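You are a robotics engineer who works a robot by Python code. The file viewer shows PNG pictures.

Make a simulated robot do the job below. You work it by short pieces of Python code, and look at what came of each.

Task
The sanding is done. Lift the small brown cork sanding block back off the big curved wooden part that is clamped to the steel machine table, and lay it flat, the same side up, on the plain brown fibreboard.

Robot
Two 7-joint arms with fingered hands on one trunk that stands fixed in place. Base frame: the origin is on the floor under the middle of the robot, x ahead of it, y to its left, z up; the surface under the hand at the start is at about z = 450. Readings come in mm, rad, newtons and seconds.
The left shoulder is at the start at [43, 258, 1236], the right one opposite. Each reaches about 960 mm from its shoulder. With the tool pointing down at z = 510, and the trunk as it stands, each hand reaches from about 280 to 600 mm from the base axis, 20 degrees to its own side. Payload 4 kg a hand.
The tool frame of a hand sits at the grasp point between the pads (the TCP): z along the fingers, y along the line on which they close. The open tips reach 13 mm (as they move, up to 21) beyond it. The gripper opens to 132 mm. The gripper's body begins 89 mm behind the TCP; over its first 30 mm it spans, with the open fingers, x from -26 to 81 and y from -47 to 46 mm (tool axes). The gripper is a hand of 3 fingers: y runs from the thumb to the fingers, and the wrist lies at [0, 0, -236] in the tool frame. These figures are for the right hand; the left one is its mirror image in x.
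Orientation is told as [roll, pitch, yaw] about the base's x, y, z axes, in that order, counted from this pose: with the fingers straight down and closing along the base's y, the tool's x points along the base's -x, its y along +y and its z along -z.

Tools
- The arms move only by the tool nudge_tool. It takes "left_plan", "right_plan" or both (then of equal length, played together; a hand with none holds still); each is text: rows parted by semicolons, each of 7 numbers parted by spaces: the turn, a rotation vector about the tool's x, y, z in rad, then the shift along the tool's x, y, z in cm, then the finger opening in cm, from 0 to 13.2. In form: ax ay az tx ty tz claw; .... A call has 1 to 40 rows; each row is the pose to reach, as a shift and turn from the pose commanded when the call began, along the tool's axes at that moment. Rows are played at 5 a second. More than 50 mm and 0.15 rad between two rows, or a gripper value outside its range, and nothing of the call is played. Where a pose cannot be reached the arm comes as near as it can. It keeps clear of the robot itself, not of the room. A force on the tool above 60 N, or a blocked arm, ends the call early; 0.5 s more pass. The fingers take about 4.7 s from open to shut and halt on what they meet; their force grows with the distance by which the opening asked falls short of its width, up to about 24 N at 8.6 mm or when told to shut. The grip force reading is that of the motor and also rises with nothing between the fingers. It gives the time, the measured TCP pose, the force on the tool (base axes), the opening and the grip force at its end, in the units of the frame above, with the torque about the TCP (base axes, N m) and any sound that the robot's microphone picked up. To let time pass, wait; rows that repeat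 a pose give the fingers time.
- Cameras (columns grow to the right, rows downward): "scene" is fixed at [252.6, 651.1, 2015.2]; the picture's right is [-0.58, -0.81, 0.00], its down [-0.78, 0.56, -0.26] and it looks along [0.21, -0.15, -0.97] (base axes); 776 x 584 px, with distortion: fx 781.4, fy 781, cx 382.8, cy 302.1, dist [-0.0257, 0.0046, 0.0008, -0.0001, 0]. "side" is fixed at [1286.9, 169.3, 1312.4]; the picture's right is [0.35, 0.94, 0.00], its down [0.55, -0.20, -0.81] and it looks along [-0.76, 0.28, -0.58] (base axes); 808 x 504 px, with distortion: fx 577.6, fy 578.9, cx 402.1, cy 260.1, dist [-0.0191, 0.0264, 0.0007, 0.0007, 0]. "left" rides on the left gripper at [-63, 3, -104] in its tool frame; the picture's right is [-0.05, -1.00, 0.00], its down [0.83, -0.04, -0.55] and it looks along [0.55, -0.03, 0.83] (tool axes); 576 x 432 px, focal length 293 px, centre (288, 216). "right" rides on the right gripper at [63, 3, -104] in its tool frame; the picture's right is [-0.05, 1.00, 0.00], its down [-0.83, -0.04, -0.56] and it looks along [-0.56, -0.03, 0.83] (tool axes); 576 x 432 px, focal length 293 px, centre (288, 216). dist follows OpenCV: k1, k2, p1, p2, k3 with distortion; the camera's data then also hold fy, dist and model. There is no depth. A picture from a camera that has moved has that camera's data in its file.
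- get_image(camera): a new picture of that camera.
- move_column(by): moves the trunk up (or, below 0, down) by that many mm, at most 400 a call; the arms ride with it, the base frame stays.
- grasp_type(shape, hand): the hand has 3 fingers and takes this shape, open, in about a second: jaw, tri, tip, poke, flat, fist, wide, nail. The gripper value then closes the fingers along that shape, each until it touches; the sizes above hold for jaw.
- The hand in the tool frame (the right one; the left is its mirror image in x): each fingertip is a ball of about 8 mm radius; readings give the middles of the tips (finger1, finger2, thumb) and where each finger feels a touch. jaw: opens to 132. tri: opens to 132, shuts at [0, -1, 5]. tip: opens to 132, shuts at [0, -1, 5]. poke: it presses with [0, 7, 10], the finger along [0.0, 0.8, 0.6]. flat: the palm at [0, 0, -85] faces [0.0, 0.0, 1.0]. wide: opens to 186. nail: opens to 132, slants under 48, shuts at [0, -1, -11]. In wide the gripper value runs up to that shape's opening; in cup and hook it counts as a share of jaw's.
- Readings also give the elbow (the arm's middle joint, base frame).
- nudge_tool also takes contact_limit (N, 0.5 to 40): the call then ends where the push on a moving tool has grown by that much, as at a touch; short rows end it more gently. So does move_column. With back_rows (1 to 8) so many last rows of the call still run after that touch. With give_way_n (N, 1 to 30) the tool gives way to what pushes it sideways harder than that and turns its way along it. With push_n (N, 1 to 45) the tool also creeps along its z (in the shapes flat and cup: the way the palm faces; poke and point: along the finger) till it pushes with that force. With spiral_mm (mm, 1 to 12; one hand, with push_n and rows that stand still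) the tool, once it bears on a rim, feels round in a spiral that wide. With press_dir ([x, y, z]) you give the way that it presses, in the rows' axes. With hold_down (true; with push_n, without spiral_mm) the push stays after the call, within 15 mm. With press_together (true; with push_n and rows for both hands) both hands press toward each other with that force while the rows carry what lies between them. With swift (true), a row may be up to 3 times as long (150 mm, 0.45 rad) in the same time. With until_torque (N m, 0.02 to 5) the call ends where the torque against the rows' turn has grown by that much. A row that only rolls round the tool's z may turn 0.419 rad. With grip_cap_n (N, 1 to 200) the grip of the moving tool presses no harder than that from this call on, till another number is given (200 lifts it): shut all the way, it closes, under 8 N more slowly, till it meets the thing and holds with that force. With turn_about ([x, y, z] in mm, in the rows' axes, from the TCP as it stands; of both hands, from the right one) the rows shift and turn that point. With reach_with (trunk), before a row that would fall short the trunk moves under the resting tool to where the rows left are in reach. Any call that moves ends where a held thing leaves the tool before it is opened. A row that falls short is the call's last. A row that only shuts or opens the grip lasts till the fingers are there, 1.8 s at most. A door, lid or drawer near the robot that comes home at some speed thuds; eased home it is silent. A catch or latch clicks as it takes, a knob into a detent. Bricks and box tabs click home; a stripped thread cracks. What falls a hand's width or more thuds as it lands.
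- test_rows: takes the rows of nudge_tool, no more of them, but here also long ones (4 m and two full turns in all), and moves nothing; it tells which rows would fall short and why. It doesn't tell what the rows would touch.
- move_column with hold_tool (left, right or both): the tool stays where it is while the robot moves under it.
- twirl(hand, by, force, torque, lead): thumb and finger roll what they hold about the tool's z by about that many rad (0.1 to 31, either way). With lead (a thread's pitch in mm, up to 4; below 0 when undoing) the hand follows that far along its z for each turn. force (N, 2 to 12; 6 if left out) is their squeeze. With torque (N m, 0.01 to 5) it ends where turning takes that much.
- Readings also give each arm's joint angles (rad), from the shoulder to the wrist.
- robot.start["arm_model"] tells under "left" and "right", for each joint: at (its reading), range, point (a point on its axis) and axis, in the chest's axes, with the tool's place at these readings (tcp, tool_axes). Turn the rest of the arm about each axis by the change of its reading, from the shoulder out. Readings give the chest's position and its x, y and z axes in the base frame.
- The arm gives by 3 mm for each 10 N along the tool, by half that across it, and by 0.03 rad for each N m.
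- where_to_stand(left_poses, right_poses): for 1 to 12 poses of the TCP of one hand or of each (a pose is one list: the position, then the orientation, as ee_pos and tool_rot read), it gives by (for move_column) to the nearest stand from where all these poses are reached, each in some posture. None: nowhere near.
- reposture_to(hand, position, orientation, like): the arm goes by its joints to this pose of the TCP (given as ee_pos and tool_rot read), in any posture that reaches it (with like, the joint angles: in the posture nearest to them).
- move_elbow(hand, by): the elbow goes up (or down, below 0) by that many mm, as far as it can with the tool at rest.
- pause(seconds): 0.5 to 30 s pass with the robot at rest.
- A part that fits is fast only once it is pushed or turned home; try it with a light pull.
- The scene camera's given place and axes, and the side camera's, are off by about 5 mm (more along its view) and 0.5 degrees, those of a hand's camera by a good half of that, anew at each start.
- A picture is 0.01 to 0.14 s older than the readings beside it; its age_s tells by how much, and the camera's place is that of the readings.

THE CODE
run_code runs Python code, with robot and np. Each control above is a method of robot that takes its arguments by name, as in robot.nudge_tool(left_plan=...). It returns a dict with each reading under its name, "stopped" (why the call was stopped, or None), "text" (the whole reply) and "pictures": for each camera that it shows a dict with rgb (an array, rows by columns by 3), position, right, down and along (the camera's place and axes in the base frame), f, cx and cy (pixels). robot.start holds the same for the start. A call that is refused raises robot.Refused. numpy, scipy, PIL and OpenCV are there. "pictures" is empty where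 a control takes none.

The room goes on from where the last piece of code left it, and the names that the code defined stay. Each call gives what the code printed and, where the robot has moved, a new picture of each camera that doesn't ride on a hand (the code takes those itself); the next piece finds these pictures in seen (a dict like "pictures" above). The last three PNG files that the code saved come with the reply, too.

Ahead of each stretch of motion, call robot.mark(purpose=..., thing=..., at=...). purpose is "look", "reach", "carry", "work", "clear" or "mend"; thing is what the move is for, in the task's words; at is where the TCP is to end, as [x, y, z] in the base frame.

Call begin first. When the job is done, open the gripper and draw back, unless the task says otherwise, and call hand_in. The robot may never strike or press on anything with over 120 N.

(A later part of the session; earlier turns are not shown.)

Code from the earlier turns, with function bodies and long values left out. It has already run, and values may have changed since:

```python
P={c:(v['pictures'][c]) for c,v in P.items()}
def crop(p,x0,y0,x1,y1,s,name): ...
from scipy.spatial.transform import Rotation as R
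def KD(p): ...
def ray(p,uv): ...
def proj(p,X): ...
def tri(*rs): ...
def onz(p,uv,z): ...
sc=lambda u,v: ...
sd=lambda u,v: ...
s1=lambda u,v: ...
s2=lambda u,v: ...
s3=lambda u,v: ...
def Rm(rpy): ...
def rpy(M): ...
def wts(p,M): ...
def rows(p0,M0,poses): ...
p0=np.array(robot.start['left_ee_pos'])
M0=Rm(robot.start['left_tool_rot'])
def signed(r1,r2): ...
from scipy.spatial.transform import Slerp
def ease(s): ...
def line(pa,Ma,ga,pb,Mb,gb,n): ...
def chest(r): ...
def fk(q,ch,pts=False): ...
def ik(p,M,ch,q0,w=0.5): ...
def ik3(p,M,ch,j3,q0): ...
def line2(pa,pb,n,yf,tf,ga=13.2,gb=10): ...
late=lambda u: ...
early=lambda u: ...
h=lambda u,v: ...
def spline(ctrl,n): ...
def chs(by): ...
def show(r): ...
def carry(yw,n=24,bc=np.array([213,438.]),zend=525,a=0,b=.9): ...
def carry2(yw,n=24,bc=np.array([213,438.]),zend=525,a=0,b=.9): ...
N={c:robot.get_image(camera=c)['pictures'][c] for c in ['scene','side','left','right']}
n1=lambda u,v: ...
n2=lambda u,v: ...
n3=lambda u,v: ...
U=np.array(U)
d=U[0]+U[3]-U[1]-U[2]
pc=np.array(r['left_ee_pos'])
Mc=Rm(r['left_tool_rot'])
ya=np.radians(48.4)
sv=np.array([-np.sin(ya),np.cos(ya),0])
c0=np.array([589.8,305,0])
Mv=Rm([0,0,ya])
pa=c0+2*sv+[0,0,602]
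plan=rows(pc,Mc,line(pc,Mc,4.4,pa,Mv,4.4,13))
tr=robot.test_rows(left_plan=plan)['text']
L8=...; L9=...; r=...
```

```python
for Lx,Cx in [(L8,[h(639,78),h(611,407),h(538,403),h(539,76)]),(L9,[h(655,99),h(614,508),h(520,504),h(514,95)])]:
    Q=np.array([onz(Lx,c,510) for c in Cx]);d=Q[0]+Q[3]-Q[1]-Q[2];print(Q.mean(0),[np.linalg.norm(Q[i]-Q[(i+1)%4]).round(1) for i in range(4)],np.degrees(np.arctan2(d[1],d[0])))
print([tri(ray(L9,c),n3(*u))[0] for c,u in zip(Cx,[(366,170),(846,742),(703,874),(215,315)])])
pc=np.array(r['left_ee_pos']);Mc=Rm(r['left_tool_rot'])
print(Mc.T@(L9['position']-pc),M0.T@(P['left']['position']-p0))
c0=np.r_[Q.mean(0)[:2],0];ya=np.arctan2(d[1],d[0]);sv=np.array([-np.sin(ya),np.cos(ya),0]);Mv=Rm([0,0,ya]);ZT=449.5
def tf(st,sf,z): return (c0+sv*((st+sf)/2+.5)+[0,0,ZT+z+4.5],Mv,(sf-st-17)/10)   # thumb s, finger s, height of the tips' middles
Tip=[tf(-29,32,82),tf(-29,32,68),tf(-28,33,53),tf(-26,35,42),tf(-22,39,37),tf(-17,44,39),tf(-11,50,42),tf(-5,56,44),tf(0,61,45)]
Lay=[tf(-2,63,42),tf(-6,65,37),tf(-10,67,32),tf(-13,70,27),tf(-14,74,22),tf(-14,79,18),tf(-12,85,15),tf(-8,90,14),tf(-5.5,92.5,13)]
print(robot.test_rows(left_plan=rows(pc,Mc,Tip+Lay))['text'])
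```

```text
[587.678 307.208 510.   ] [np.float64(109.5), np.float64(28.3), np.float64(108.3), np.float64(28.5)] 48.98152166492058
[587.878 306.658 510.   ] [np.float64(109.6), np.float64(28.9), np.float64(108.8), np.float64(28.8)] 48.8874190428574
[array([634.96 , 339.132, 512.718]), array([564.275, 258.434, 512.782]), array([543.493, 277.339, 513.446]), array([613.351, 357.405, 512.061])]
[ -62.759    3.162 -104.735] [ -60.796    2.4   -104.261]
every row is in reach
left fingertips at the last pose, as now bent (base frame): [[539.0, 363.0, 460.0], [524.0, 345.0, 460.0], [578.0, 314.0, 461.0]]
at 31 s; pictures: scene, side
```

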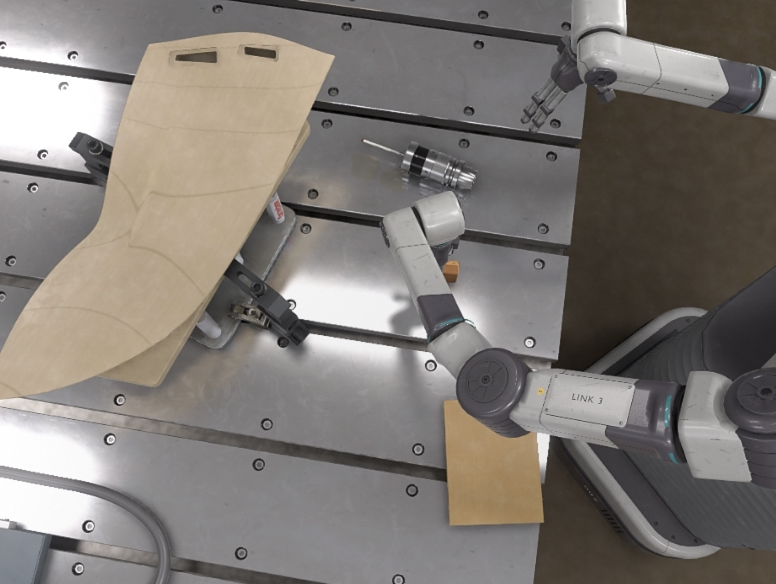

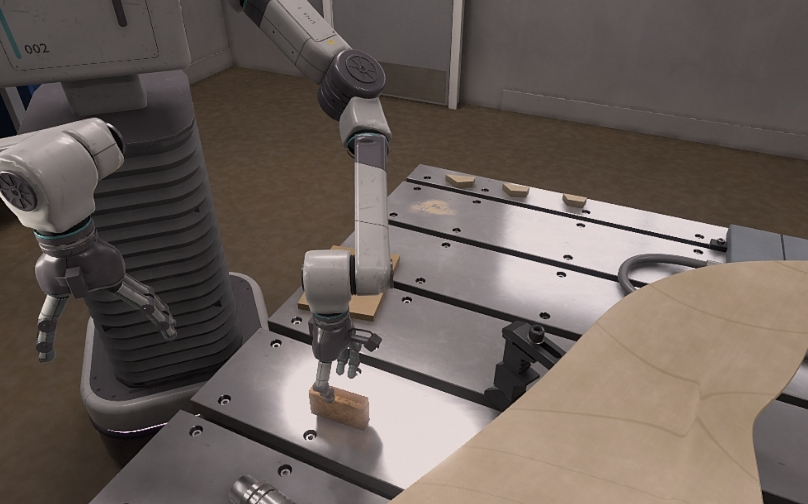

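```python
ZT=450.
Tip=[tf(-30,31,80),tf(-30,31,67),tf(-29,32,53),tf(-27,34,42),tf(-23,38,37),tf(-18,40,39),tf(-12,46,41.5),tf(-6,52,43.5),tf(-1,57,44.5)]
robot.mark(purpose='mend',thing='cork sanding block',at=Tip[-1][0].tolist())
r=robot.nudge_tool(left_plan=rows(pc,Mc,Tip),contact_limit=5);show(r)
La=robot.get_image(camera='left')['pictures']['left'];crop(La,0,0,576,432,2,'a.png')
Sa=robot.get_image(camera='side')['pictures']['side'];crop(Sa,280,320,400,440,8,'b.png')
```

```text
None
time_s: 34.8
left_ee_pos: [566.8, 322.0, 497.0]
left_tool_rot: [-0.005, -0.001, 0.851]
left_contact_force: [-0.3, 0.6, -0.4]
left_moment: [0.02, 0.0, 0.0]
left_gripper_width: 39.4
left_grasp_force: 0.1
left_shape: jaw
left_fingertips: [[-11.2, 27.9, 6.6], [11.7, 28.0, 5.9], [0.2, -28.9, 3.6]]
left_joint angles: [0.89, 0.623, -1.183, 0.876, -2.019, 1.012, -0.476]
left_elbow: [268.3, 433.5, 942.4]
right_ee_pos: [634.7, 1.3, 787.5]
left joints allow a turn about the tool's z of: [2.443, -3.84]
trunk travel left (down, up): [-195.0, 266.0]
chest position: [36.7, 1.1, 1164.8]
chest axes: [[0.9825, -0.0003, -0.186], [0.0, 1.0, -0.0014], [0.186, 0.0014, 0.9825]]
at 35 s; pictures: scene, side, a.png, b.png
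```

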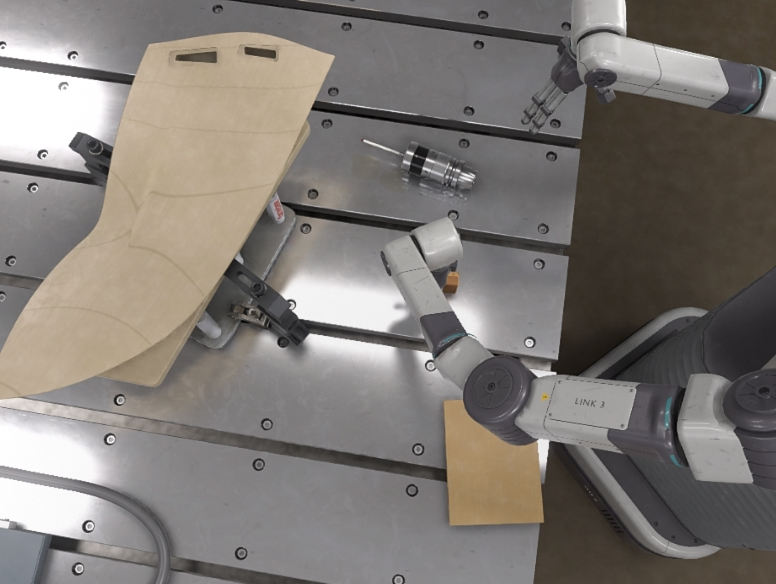

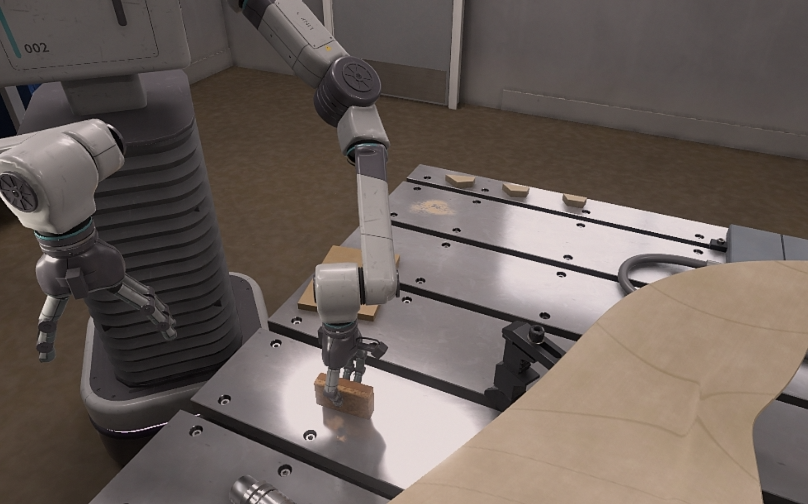

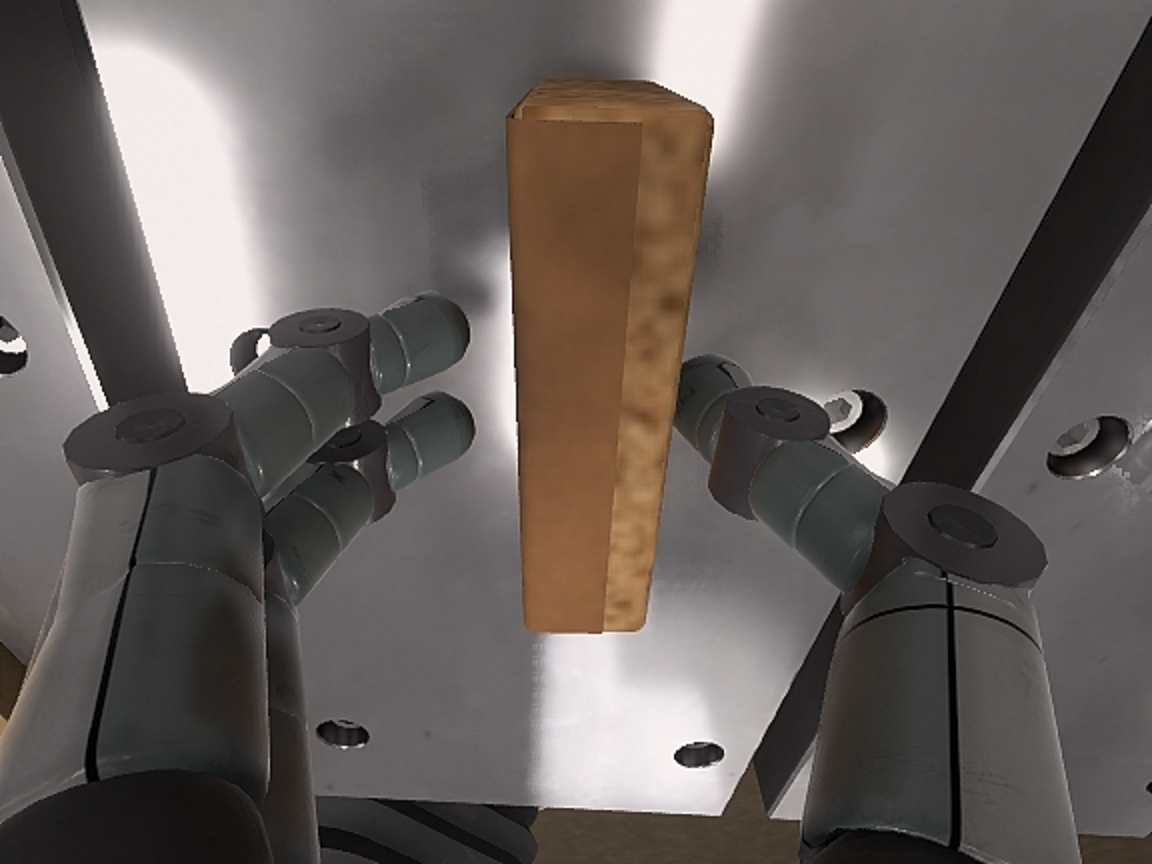

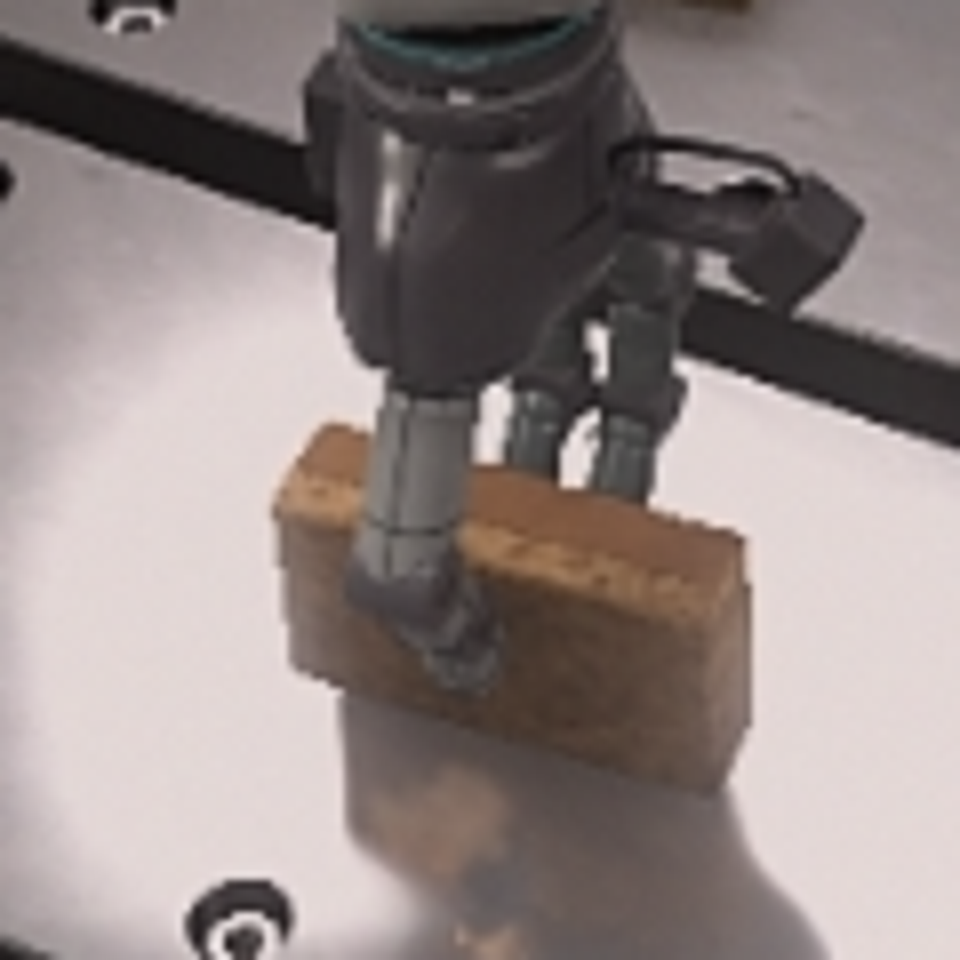

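```python
pc=np.array(r['left_ee_pos']);Mc=Rm(r['left_tool_rot'])
Cx=[h(715,118),h(645,633),h(524,632),h(506,114)]
for z in [510,512]:
    Q=np.array([onz(La,c,z) for c in Cx]);d=Q[0]+Q[3]-Q[1]-Q[2];print(Q.mean(0),[np.linalg.norm(Q[i]-Q[(i+1)%4]).round(1) for i in range(4)],np.degrees(np.arctan2(d[1],d[0])),Mc.T@(Q.mean(0)-pc))
print([Mc.T@(onz(La,c,450)-pc) for c in [h(541,80),h(655,82)]])
ya=0.851;av=np.array([np.cos(ya),np.sin(ya),0]);sv=np.array([-np.sin(ya),np.cos(ya),0]);Mv=Rm([0,0,ya])
pg=pc-6.0*sv;pg[2]=505
piv=np.r_[(pg+14*sv)[:2],450.]
def lean(phi): return R.from_rotvec(-av*np.radians(phi)).as_matrix()
print('up ->',lean(33)@[0,0,1],sv)
Pinch=[(pc-3*sv+[0,0,3],Mv,3.9),(pg,Mv,3.4),(pg,Mv,1.5)]
Lean=[(piv+lean(f)@(pg-piv),lean(f)@Mv,1.5) for f in 33*ease(np.arange(1,9)/8)]
def tl(s,z,phi,w):
    M=lean(phi)@Mv;return (piv+s*sv+[0,0,z]-M@[0,w/2+8,5],M,w/10)
Lay=[tl(*a) for a in [(37,39.5,31,33),(41,42,27,38.5),(45,42,21,44),(49,39,15,49.5),(52,35,10,55),(55,30,5,60.5),(58,25,2,66),(62,20,0,71),(68,16,0,76),(75,14,0,80),(79,13.5,0,80)]]
print(np.array([l[0] for l in Pinch+Lean+Lay]))
print(robot.test_rows(left_plan=rows(pc,Mc,Pinch+Lean+Lay))['text'])
q=np.array(r['left_joint angles'])
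for p,M,_ in Lean: q,er=ik(p,M,chest(r),q,w=3)
print(q)
```

```text
[568.446 321.418 510.   ] [np.float64(109.7), np.float64(29.1), np.float64(109.7), np.float64(28.6)] 50.2682754530416 [ -0.66   -1.686 -12.991]
[569.249 322.56  512.   ] [np.float64(107.2), np.float64(28.4), np.float64(107.3), np.float64(27.9)] 50.26827545304153 [ -2.051  -1.548 -14.99 ]
[array([-56.222,  12.494,  46.994]), array([-57.144, -12.644,  47.121])]
up -> [-0.41   0.359  0.839] [-0.752  0.659  0.   ]
[[569.056 320.022 500.   ]
 [571.312 318.045 505.   ]
 [571.312 318.045 505.   ]
 [570.285 318.945 505.33 ]
 [567.552 321.341 506.036]
 [563.642 324.768 506.626]
 [559.132 328.722 506.711]
 [554.641 332.66  506.163]
 [550.777 336.048 505.171]
 [548.093 338.4   504.186]
 [547.089 339.281 503.752]
 [546.818 339.519 506.404]
 [546.505 339.793 508.826]
 [546.66  339.657 507.419]
 [546.753 339.575 502.306]
 [547.319 339.079 496.089]
 [547.752 338.699 488.315]
 [547.852 338.612 481.428]
 [546.874 339.47  475.   ]
 [544.242 341.777 471.   ]
 [540.482 345.073 469.   ]
 [537.474 347.71  468.5  ]]
every row is in reach
left fingertips at the last pose, as now bent (base frame): [[523.0, 377.0, 463.0], [507.0, 359.0, 463.0], [558.0, 331.0, 465.0]]
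[ 0.429  0.81  -0.841  1.068 -1.43   0.485 -1.155]
at 35 s; pictures: scene, side
```

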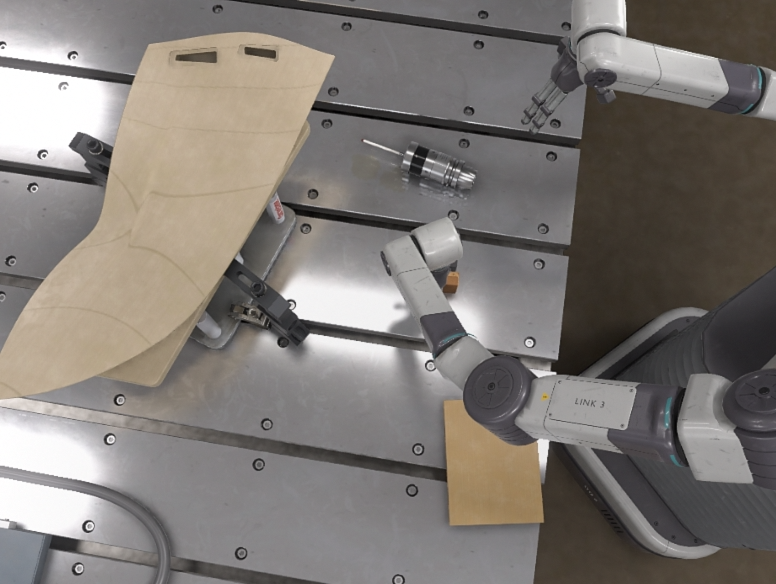

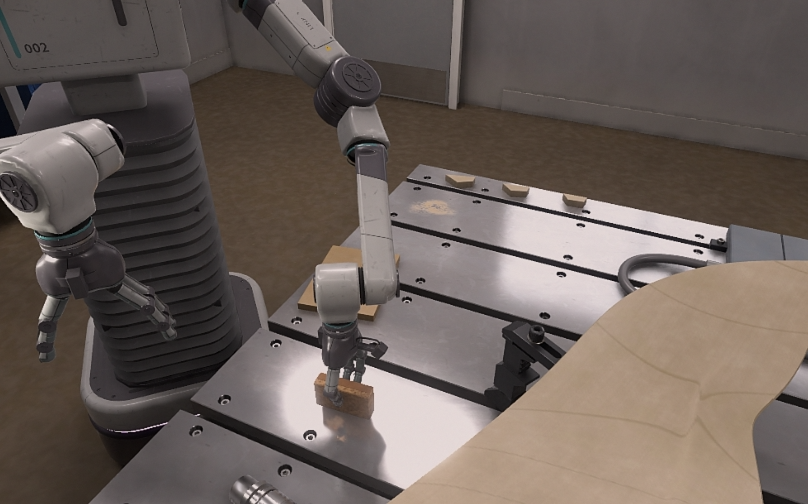

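```python
ya=np.radians(49.8);av=np.array([np.cos(ya),np.sin(ya),0]);sv=np.array([-np.sin(ya),np.cos(ya),0]);Mv=Rm([0,0,ya])
pg=pc-1.3*sv;pg[2]=504
piv=np.r_[(pg+14*sv)[:2],450.]
Pinch=[((pc+pg)/2,Mv,3.9),(pg,Mv,3.5),(pg,Mv,1.5)]
robot.mark(purpose='mend',thing='cork sanding block',at=(piv+lean(33)@(pg-piv)).tolist())
r=robot.nudge_tool(left_plan=rows(pc,Mc,Pinch),grip_cap_n=8);show(r)
if not r['stopped'] and r['left_grasp_force']>5 and r['left_gripper_width']>22:
    Lean=[(piv+lean(f)@(pg-piv),lean(f)@Mv,1.5) for f in 33*ease(np.arange(1,9)/8)]
    r=robot.nudge_tool(left_plan=rows(pg,Mv,Lean),contact_limit=8);show(r)
Lb=robot.get_image(camera='left')['pictures']['left'];crop(Lb,0,0,576,432,2,'a.png')
Sb=robot.get_image(camera='side')['pictures']['side'];crop(Sb,280,320,400,440,8,'b.png')
```

```text
None
time_s: 36.7
left_ee_pos: [566.5, 321.9, 502.5]
left_tool_rot: [-0.004, 0.003, 0.869]
left_contact_force: [-0.5, 0.0, -0.5]
left_moment: [-0.03, 0.0, 0.0]
left_gripper_width: 24.9
left_grasp_force: 8.2
left_shape: jaw
left_fingertips: [[-11.9, 20.8, 4.5], [11.4, 20.9, 5.1], [-0.6, -21.7, 3.6]]
left_touch: [[-11.6, 15.4, 5.5], [11.0, 15.4, 5.5], [-0.1, -14.5, 3.7]]
left_joint angles: [0.895, 0.634, -1.183, 0.899, -2.019, 1.028, -0.449]
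left_elbow: [269.8, 436.1, 946.1]
right_ee_pos: [634.7, 1.3, 787.4]
left joints allow a turn about the tool's z of: [2.443, -3.491]
trunk travel left (down, up): [-195.0, 266.0]
chest position: [36.8, 1.1, 1164.8]
chest axes: [[0.9825, -0.0003, -0.1861], [0.0, 1.0, -0.0015], [0.1861, 0.0014, 0.9825]]
None
time_s: 38.9
left_ee_pos: [542.4, 343.5, 504.5]
left_tool_rot: [-0.572, 0.005, 0.871]
left_contact_force: [-0.2, 0.4, -1.3]
left_moment: [-0.03, 0.02, -0.02]
left_gripper_width: 24.7
left_grasp_force: 8.5
left_shape: jaw
left_fingertips: [[-12.3, 20.7, 6.3], [11.4, 20.9, 5.1], [-0.6, -21.7, 3.6]]
left_touch: [[-11.8, 14.8, 5.5], [10.6, 14.5, 5.0], [-0.1, -15.0, 4.3]]
left_joint angles: [0.429, 0.848, -0.88, 1.108, -1.422, 0.452, -1.105]
left_elbow: [150.0, 498.3, 928.6]
right_ee_pos: [634.8, 1.2, 787.4]
left joints allow a turn about the tool's z of: [1.745, -6.283]
trunk travel left (down, up): [-195.0, 266.0]
chest position: [36.5, 1.5, 1164.5]
chest axes: [[0.9826, -0.0003, -0.1855], [0.0, 1.0, -0.0018], [0.1855, 0.0018, 0.9826]]
at 39 s; pictures: scene, side, a.png, b.png
```

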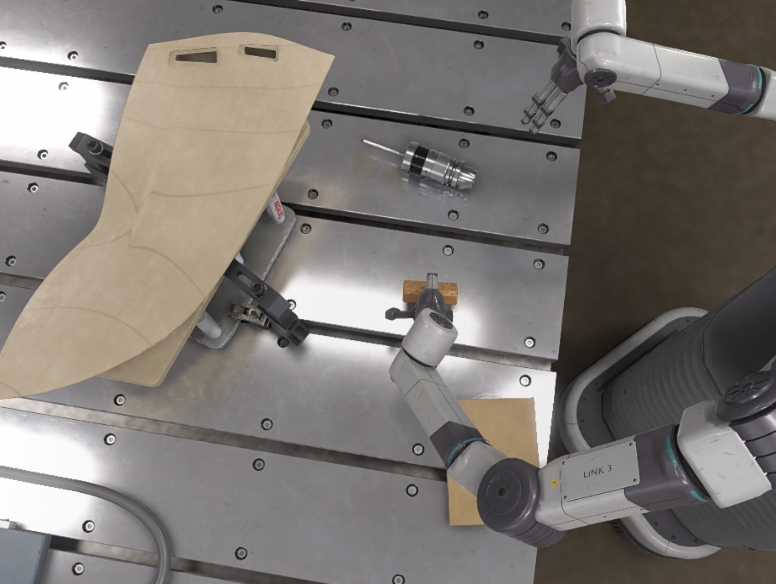

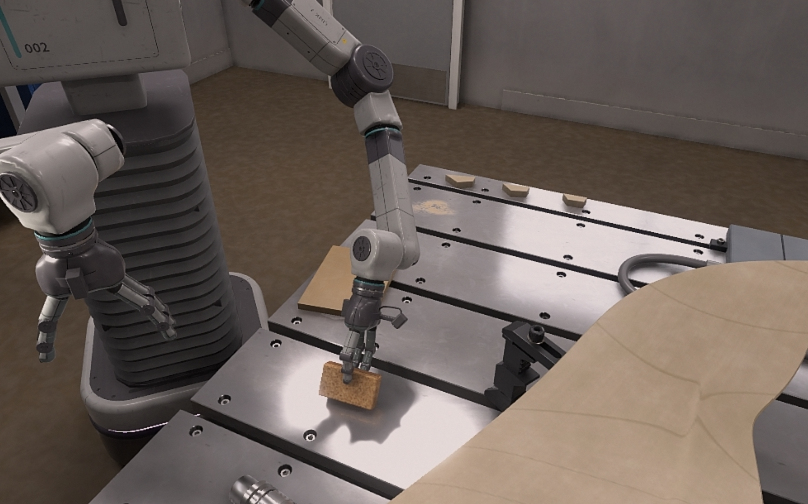

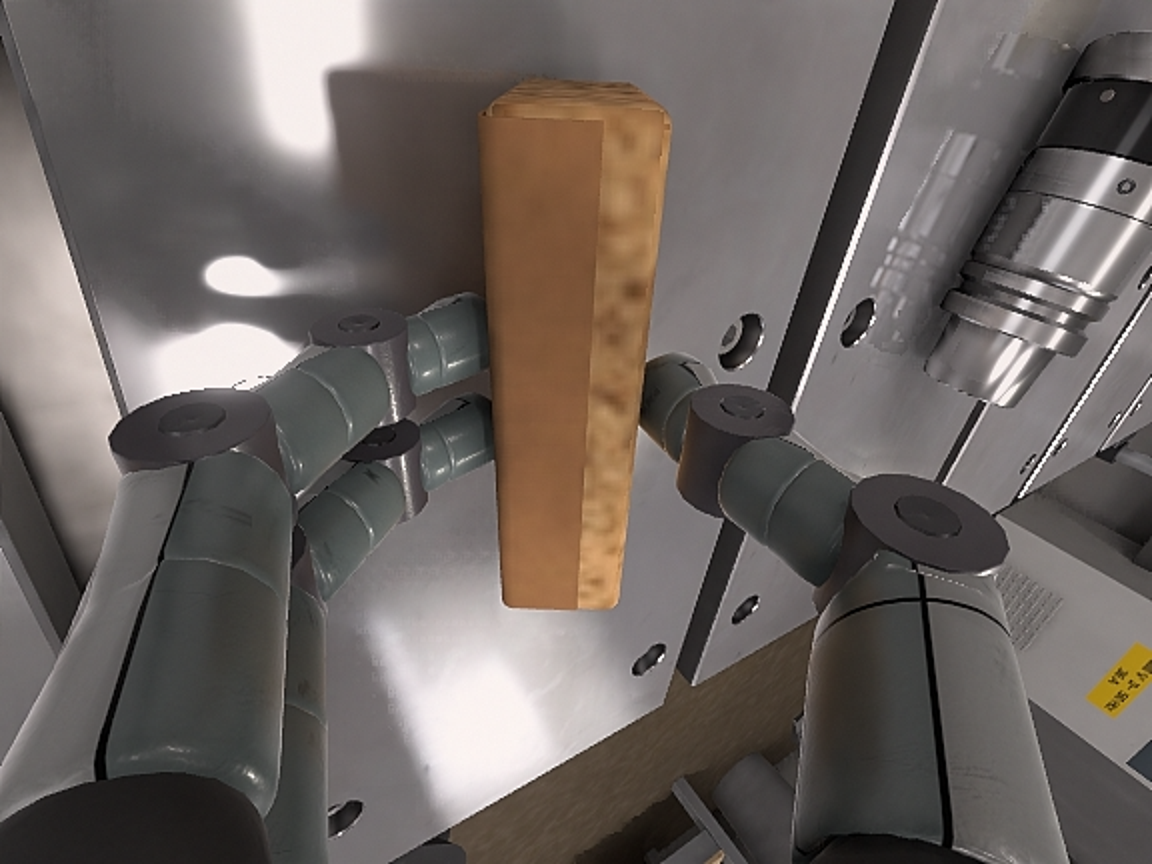

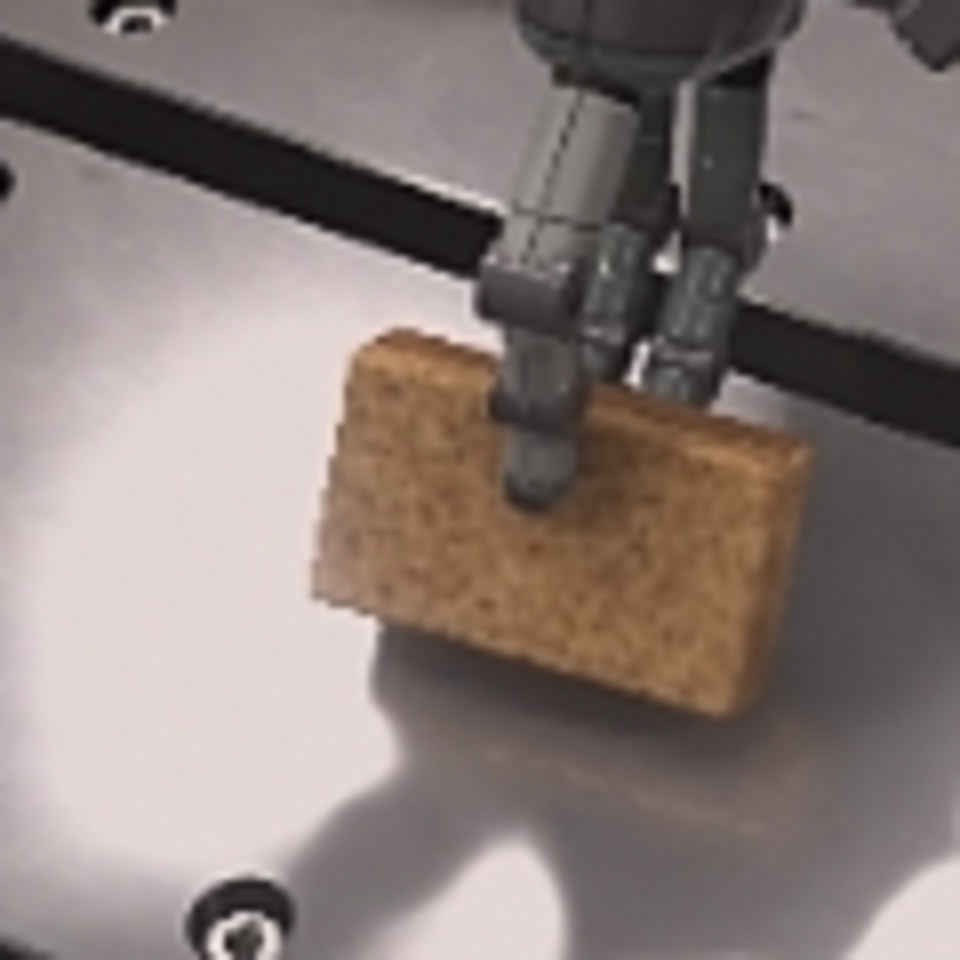

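```python
pcm,Mcm=Lean[-1][0],Lean[-1][1]
Lay=[tl(*a) for a in [(35,36,33,31),(39,37,31,36.5),(44,37.5,27,42),(48,36.5,21,47.5),(52,34,15,53),(55,30.5,9,58.5),(58,26,4,64),(62,21.5,1,69.5),(67,17.5,0,75),(73,15,0,80),(78,14,0,84),(80,13.5,0,84)]]
tr=robot.test_rows(left_plan=rows(pcm,Mcm,Lay))['text'];print(tr)
robot.mark(purpose='mend',thing='cork sanding block',at=Lay[-1][0].tolist())
r=robot.nudge_tool(left_plan=rows(pcm,Mcm,Lay),contact_limit=4);show(r)
Lc=robot.get_image(camera='left')['pictures']['left'];crop(Lc,0,0,576,432,2,'a.png')
Sc=robot.get_image(camera='side')['pictures']['side'];crop(Sc,280,320,400,440,8,'b.png')
```

```text
every row is in reach
left fingertips at the last pose, as now bent (base frame): [[525.0, 374.0, 463.0], [509.0, 356.0, 464.0], [550.0, 338.0, 465.0]]
None
time_s: 42.4
left_ee_pos: [534.8, 353.0, 469.0]
left_tool_rot: [-0.002, 0.003, 0.873]
left_contact_force: [-0.3, 0.4, 0.0]
left_moment: [-0.03, 0.04, 0.03]
left_gripper_width: 82.3
left_grasp_force: 0.1
left_shape: jaw
left_fingertips: [[-12.2, 50.3, 5.5], [11.8, 49.9, 5.8], [-0.1, -50.6, 3.7]]
left_joint angles: [0.826, 0.668, -1.192, 0.873, -1.986, 0.939, -0.499]
left_elbow: [249.3, 447.3, 939.2]
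right_ee_pos: [634.6, 1.3, 787.5]
left joints allow a turn about the tool's z of: [2.443, -3.665]
trunk travel left (down, up): [-195.0, 266.0]
chest position: [36.9, 1.2, 1164.5]
chest axes: [[0.9826, -0.0003, -0.1859], [0.0, 1.0, -0.0016], [0.1859, 0.0015, 0.9826]]
at 42 s; pictures: scene, side, a.png, b.png
```

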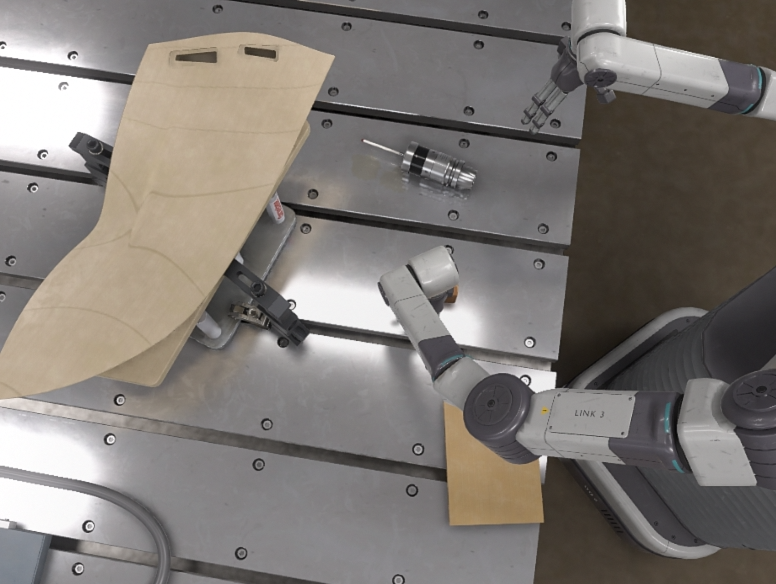

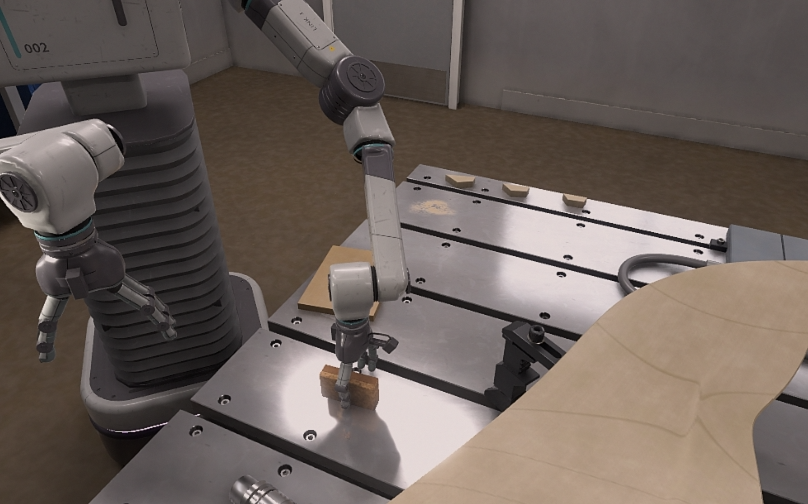

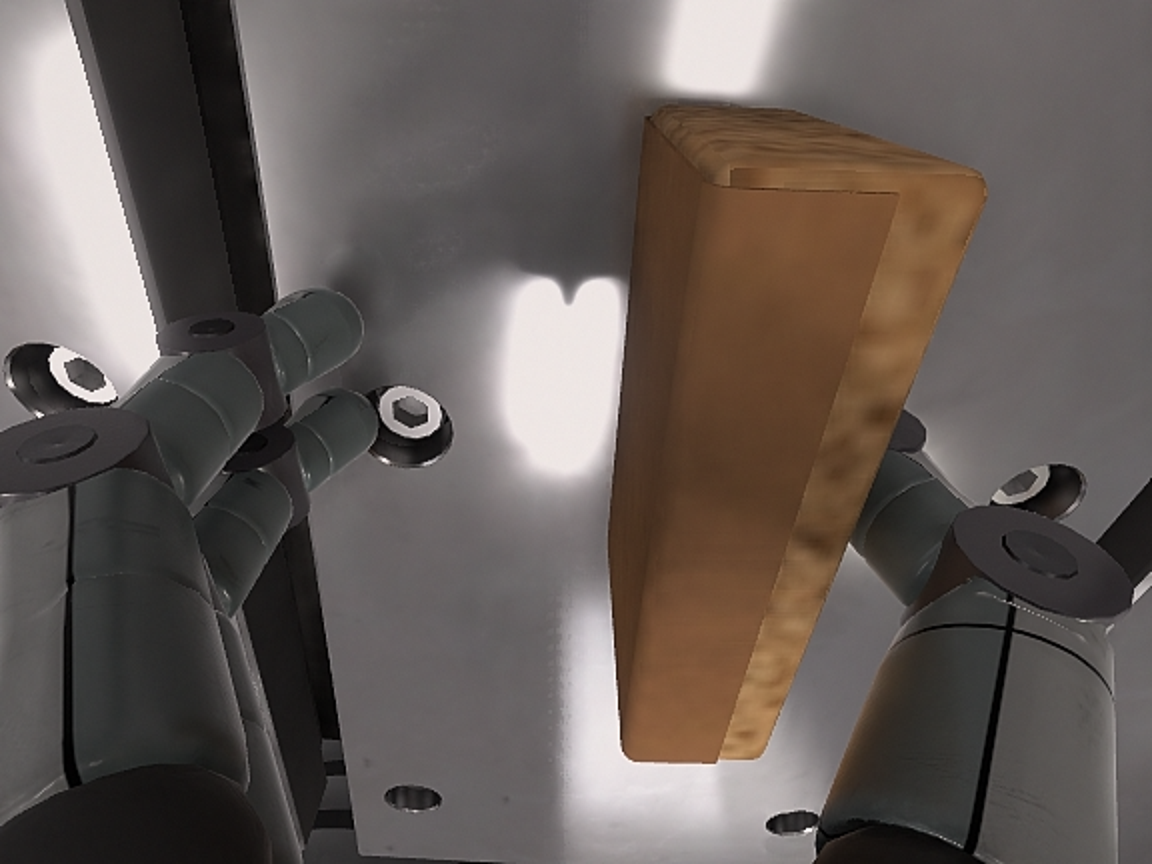

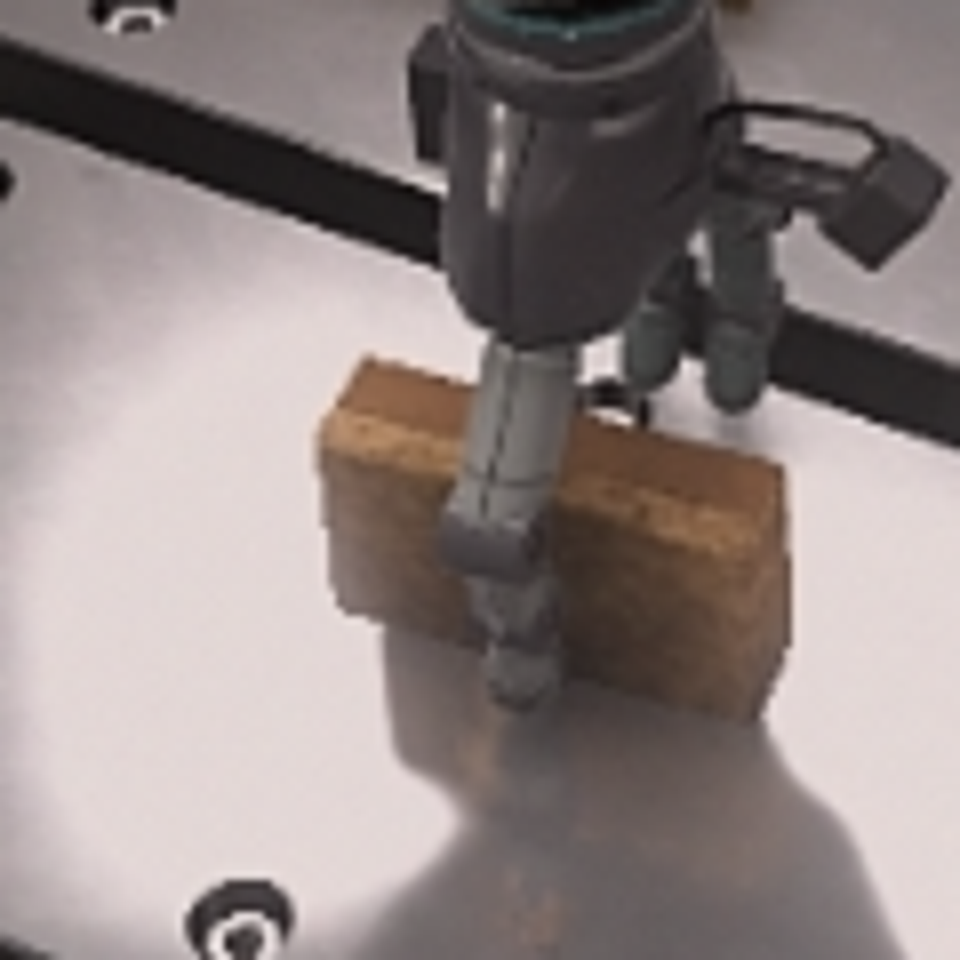

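```python
pc=np.array(r['left_ee_pos']);Mc=Rm(r['left_tool_rot'])
Cx=[h(993,186),h(760,764),h(622,761),h(706,180)]
Q=np.array([onz(Lc,c,510.5) for c in Cx]);d=Q[0]+Q[3]-Q[1]-Q[2];print(Q.mean(0),[np.linalg.norm(Q[i]-Q[(i+1)%4]).round(1) for i in range(4)],np.degrees(np.arctan2(d[1],d[0])),Mc.T@(Q.mean(0)-pc))
print([Mc.T@(onz(Lc,c,450)-pc) for c in [h(647,116),h(608,540),h(272,300),h(157,350)]])
ya=np.arctan2(d[1],d[0]);av=np.array([np.cos(ya),np.sin(ya),0]);sv=np.array([-np.sin(ya),np.cos(ya),0]);Mv=Rm([0,0,ya])
pg=np.r_[Q.mean(0)[:2],507.];piv=np.r_[(pg+14*sv)[:2],450.]
sl=Slerp([0,1],R.from_matrix([Mc,Mv]))
Pinch=[]
for i,(fy,w) in enumerate(zip([.15,.32,.47,.6,.72,.84,.94,1],np.linspace(7.7,4.0,8))):
    p=pc+(pg-pc)*fy;p[2]=pc[2]+(pg[2]-pc[2])*ease((i+1)/8);Pinch.append((p,sl((i+1)/8).as_matrix(),w))
Pinch.append((pg,Mv,1.8))
Lean=[(piv+lean(f)@(pg-piv)-[0,0,1.5*f/36],lean(f)@Mv,1.8) for f in 36*ease(np.arange(1,9)/8)]
print(robot.test_rows(left_plan=rows(pc,Mc,Pinch+Lean))['text'])
```

```text
[552.343 334.272 510.5  ] [np.float64(111.7), np.float64(28.5), np.float64(111.0), np.float64(28.7)] 51.18950010749075 [  3.204 -25.559 -41.44 ]
[array([-51.988, -10.234,  18.865]), array([ 55.664, -11.96 ,  19.191]), array([-12.266,  67.322,  18.829]), array([ 1.306, 96.514, 18.811])]
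every row is in reach
left fingertips at the last pose, as now bent (base frame): [[501.0, 388.0, 469.0], [486.0, 370.0, 470.0], [556.0, 328.0, 529.0]]
at 42 s; pictures: scene, side
```

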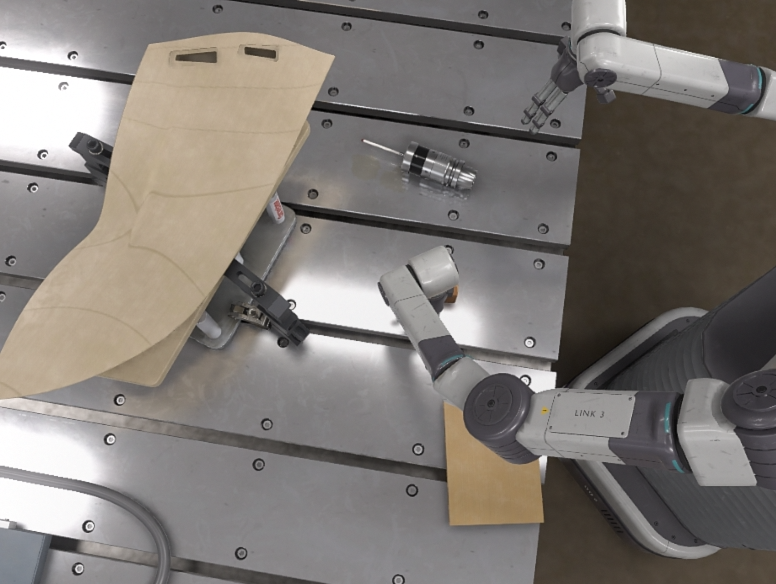

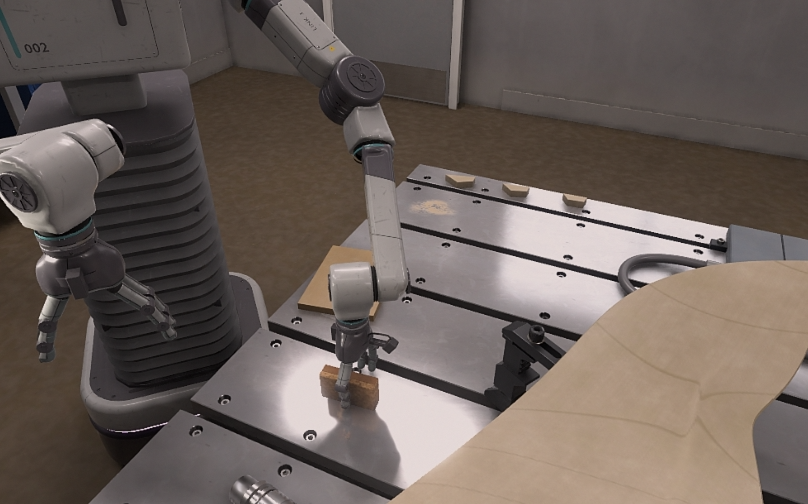

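```python
pb=np.array([542.4,343.5,504.5]);Mb=Rm([-0.572,0.005,0.871])
def intool(Lx,p,M,uv,zt):
    o,dd=ray(Lx,uv);o=M.T@(o-p);dd=M.T@dd;return o+dd*(zt-o[2])/dd[2]
Qb=np.array([intool(Lb,pb,Mb,c,-8) for c in [h(673,118),h(618,610),h(502,607),h(479,112)]]);print(Qb,Qb.mean(0))
print(np.array([intool(Lb,pb,Mb,c,52.5) for c in [h(526,79),h(634,82)]]))
```

```text
[[-54.711 -10.648  -8.   ]
 [ 52.696 -12.525  -8.   ]
 [ 53.066  16.014  -8.   ]
 [-53.99   17.435  -8.   ]] [-0.735  2.569 -8.   ]
[[-55.504  14.978  52.5  ]
 [-56.227  -9.775  52.5  ]]
at 42 s; pictures: none, as the robot has not moved
```

```python
pg=np.r_[Q.mean(0)[:2],507.]-3*sv;piv=np.r_[(pg+14*sv)[:2],450.]
Pinch=[]
for i,(fy,w) in enumerate(zip([.15,.32,.47,.6,.72,.84,.94,1],np.linspace(7.7,4.0,8))):
    p=pc+(pg-pc)*fy;p[2]=pc[2]+(pg[2]-pc[2])*ease((i+1)/8);Pinch.append((p,sl((i+1)/8).as_matrix(),w))
Pinch.append((pg,Mv,1.8))
Lean=[(piv+lean(f)@(pg-piv)-[0,0,1.5*f/36],lean(f)@Mv,1.8) for f in 36*ease(np.arange(1,9)/8)]
robot.mark(purpose='mend',thing='cork sanding block',at=Lean[-1][0].tolist())
r=robot.nudge_tool(left_plan=rows(pc,Mc,Pinch));show(r)
if not r['stopped'] and r['left_grasp_force']>5 and r['left_gripper_width']>22:
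    r=robot.nudge_tool(left_plan=rows(pg,Mv,Lean+[(Lean[-1][0],Lean[-1][1],4.2)]),contact_limit=8);show(r)
Ld=robot.get_image(camera='left')['pictures']['left'];crop(Ld,0,0,576,432,2,'a.png')
Sd=robot.get_image(camera='side')['pictures']['side'];crop(Sd,290,310,410,430,8,'b.png')
```

```text
None
time_s: 45.6
left_ee_pos: [552.2, 330.3, 505.3]
left_tool_rot: [0.008, 0.006, 0.891]
left_contact_force: [-0.4, 0.1, 1.0]
left_moment: [-0.01, 0.0, -0.01]
left_gripper_width: 27.6
left_grasp_force: 8.6
left_shape: jaw
left_fingertips: [[-11.9, 20.3, 4.0], [11.9, 21.0, 4.4], [0.1, -21.9, 4.5]]
left_touch: [[-11.9, 14.4, 5.5], [11.5, 14.9, 4.9], [-0.5, -14.6, 4.1]]
left_joint angles: [0.885, 0.682, -1.201, 0.962, -2.009, 1.035, -0.405]
left_elbow: [261.8, 452.4, 951.2]
right_ee_pos: [634.7, 1.3, 787.3]
left joints allow a turn about the tool's z of: [2.618, -3.491]
trunk travel left (down, up): [-195.0, 266.0]
chest position: [36.0, 2.9, 1165.9]
chest axes: [[0.9825, -0.0003, -0.186], [0.0, 1.0, -0.0015], [0.186, 0.0015, 0.9825]]
None
time_s: 48.6
left_ee_pos: [524.5, 354.6, 504.1]
left_tool_rot: [-0.626, 0.006, 0.897]
left_contact_force: [-0.2, 0.6, -0.2]
left_moment: [-0.01, 0.02, -0.02]
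left_gripper_width: 41.2
left_grasp_force: 0.0
left_shape: jaw
left_fingertips: [[-11.4, 28.2, 4.5], [12.1, 28.7, 5.4], [0.1, -30.2, 3.7]]
left_joint angles: [0.325, 0.873, -0.826, 1.15, -1.269, 0.389, -1.255]
left_elbow: [124.9, 502.9, 928.0]
right_ee_pos: [634.6, 1.4, 787.5]
left joints allow a turn about the tool's z of: [1.745, -6.283]
trunk travel left (down, up): [-195.0, 266.0]
chest position: [34.9, 1.4, 1164.5]
chest axes: [[0.9827, -0.0003, -0.1853], [0.0, 1.0, -0.0019], [0.1853, 0.0018, 0.9827]]
at 49 s; pictures: scene, side, a.png, b.png
```

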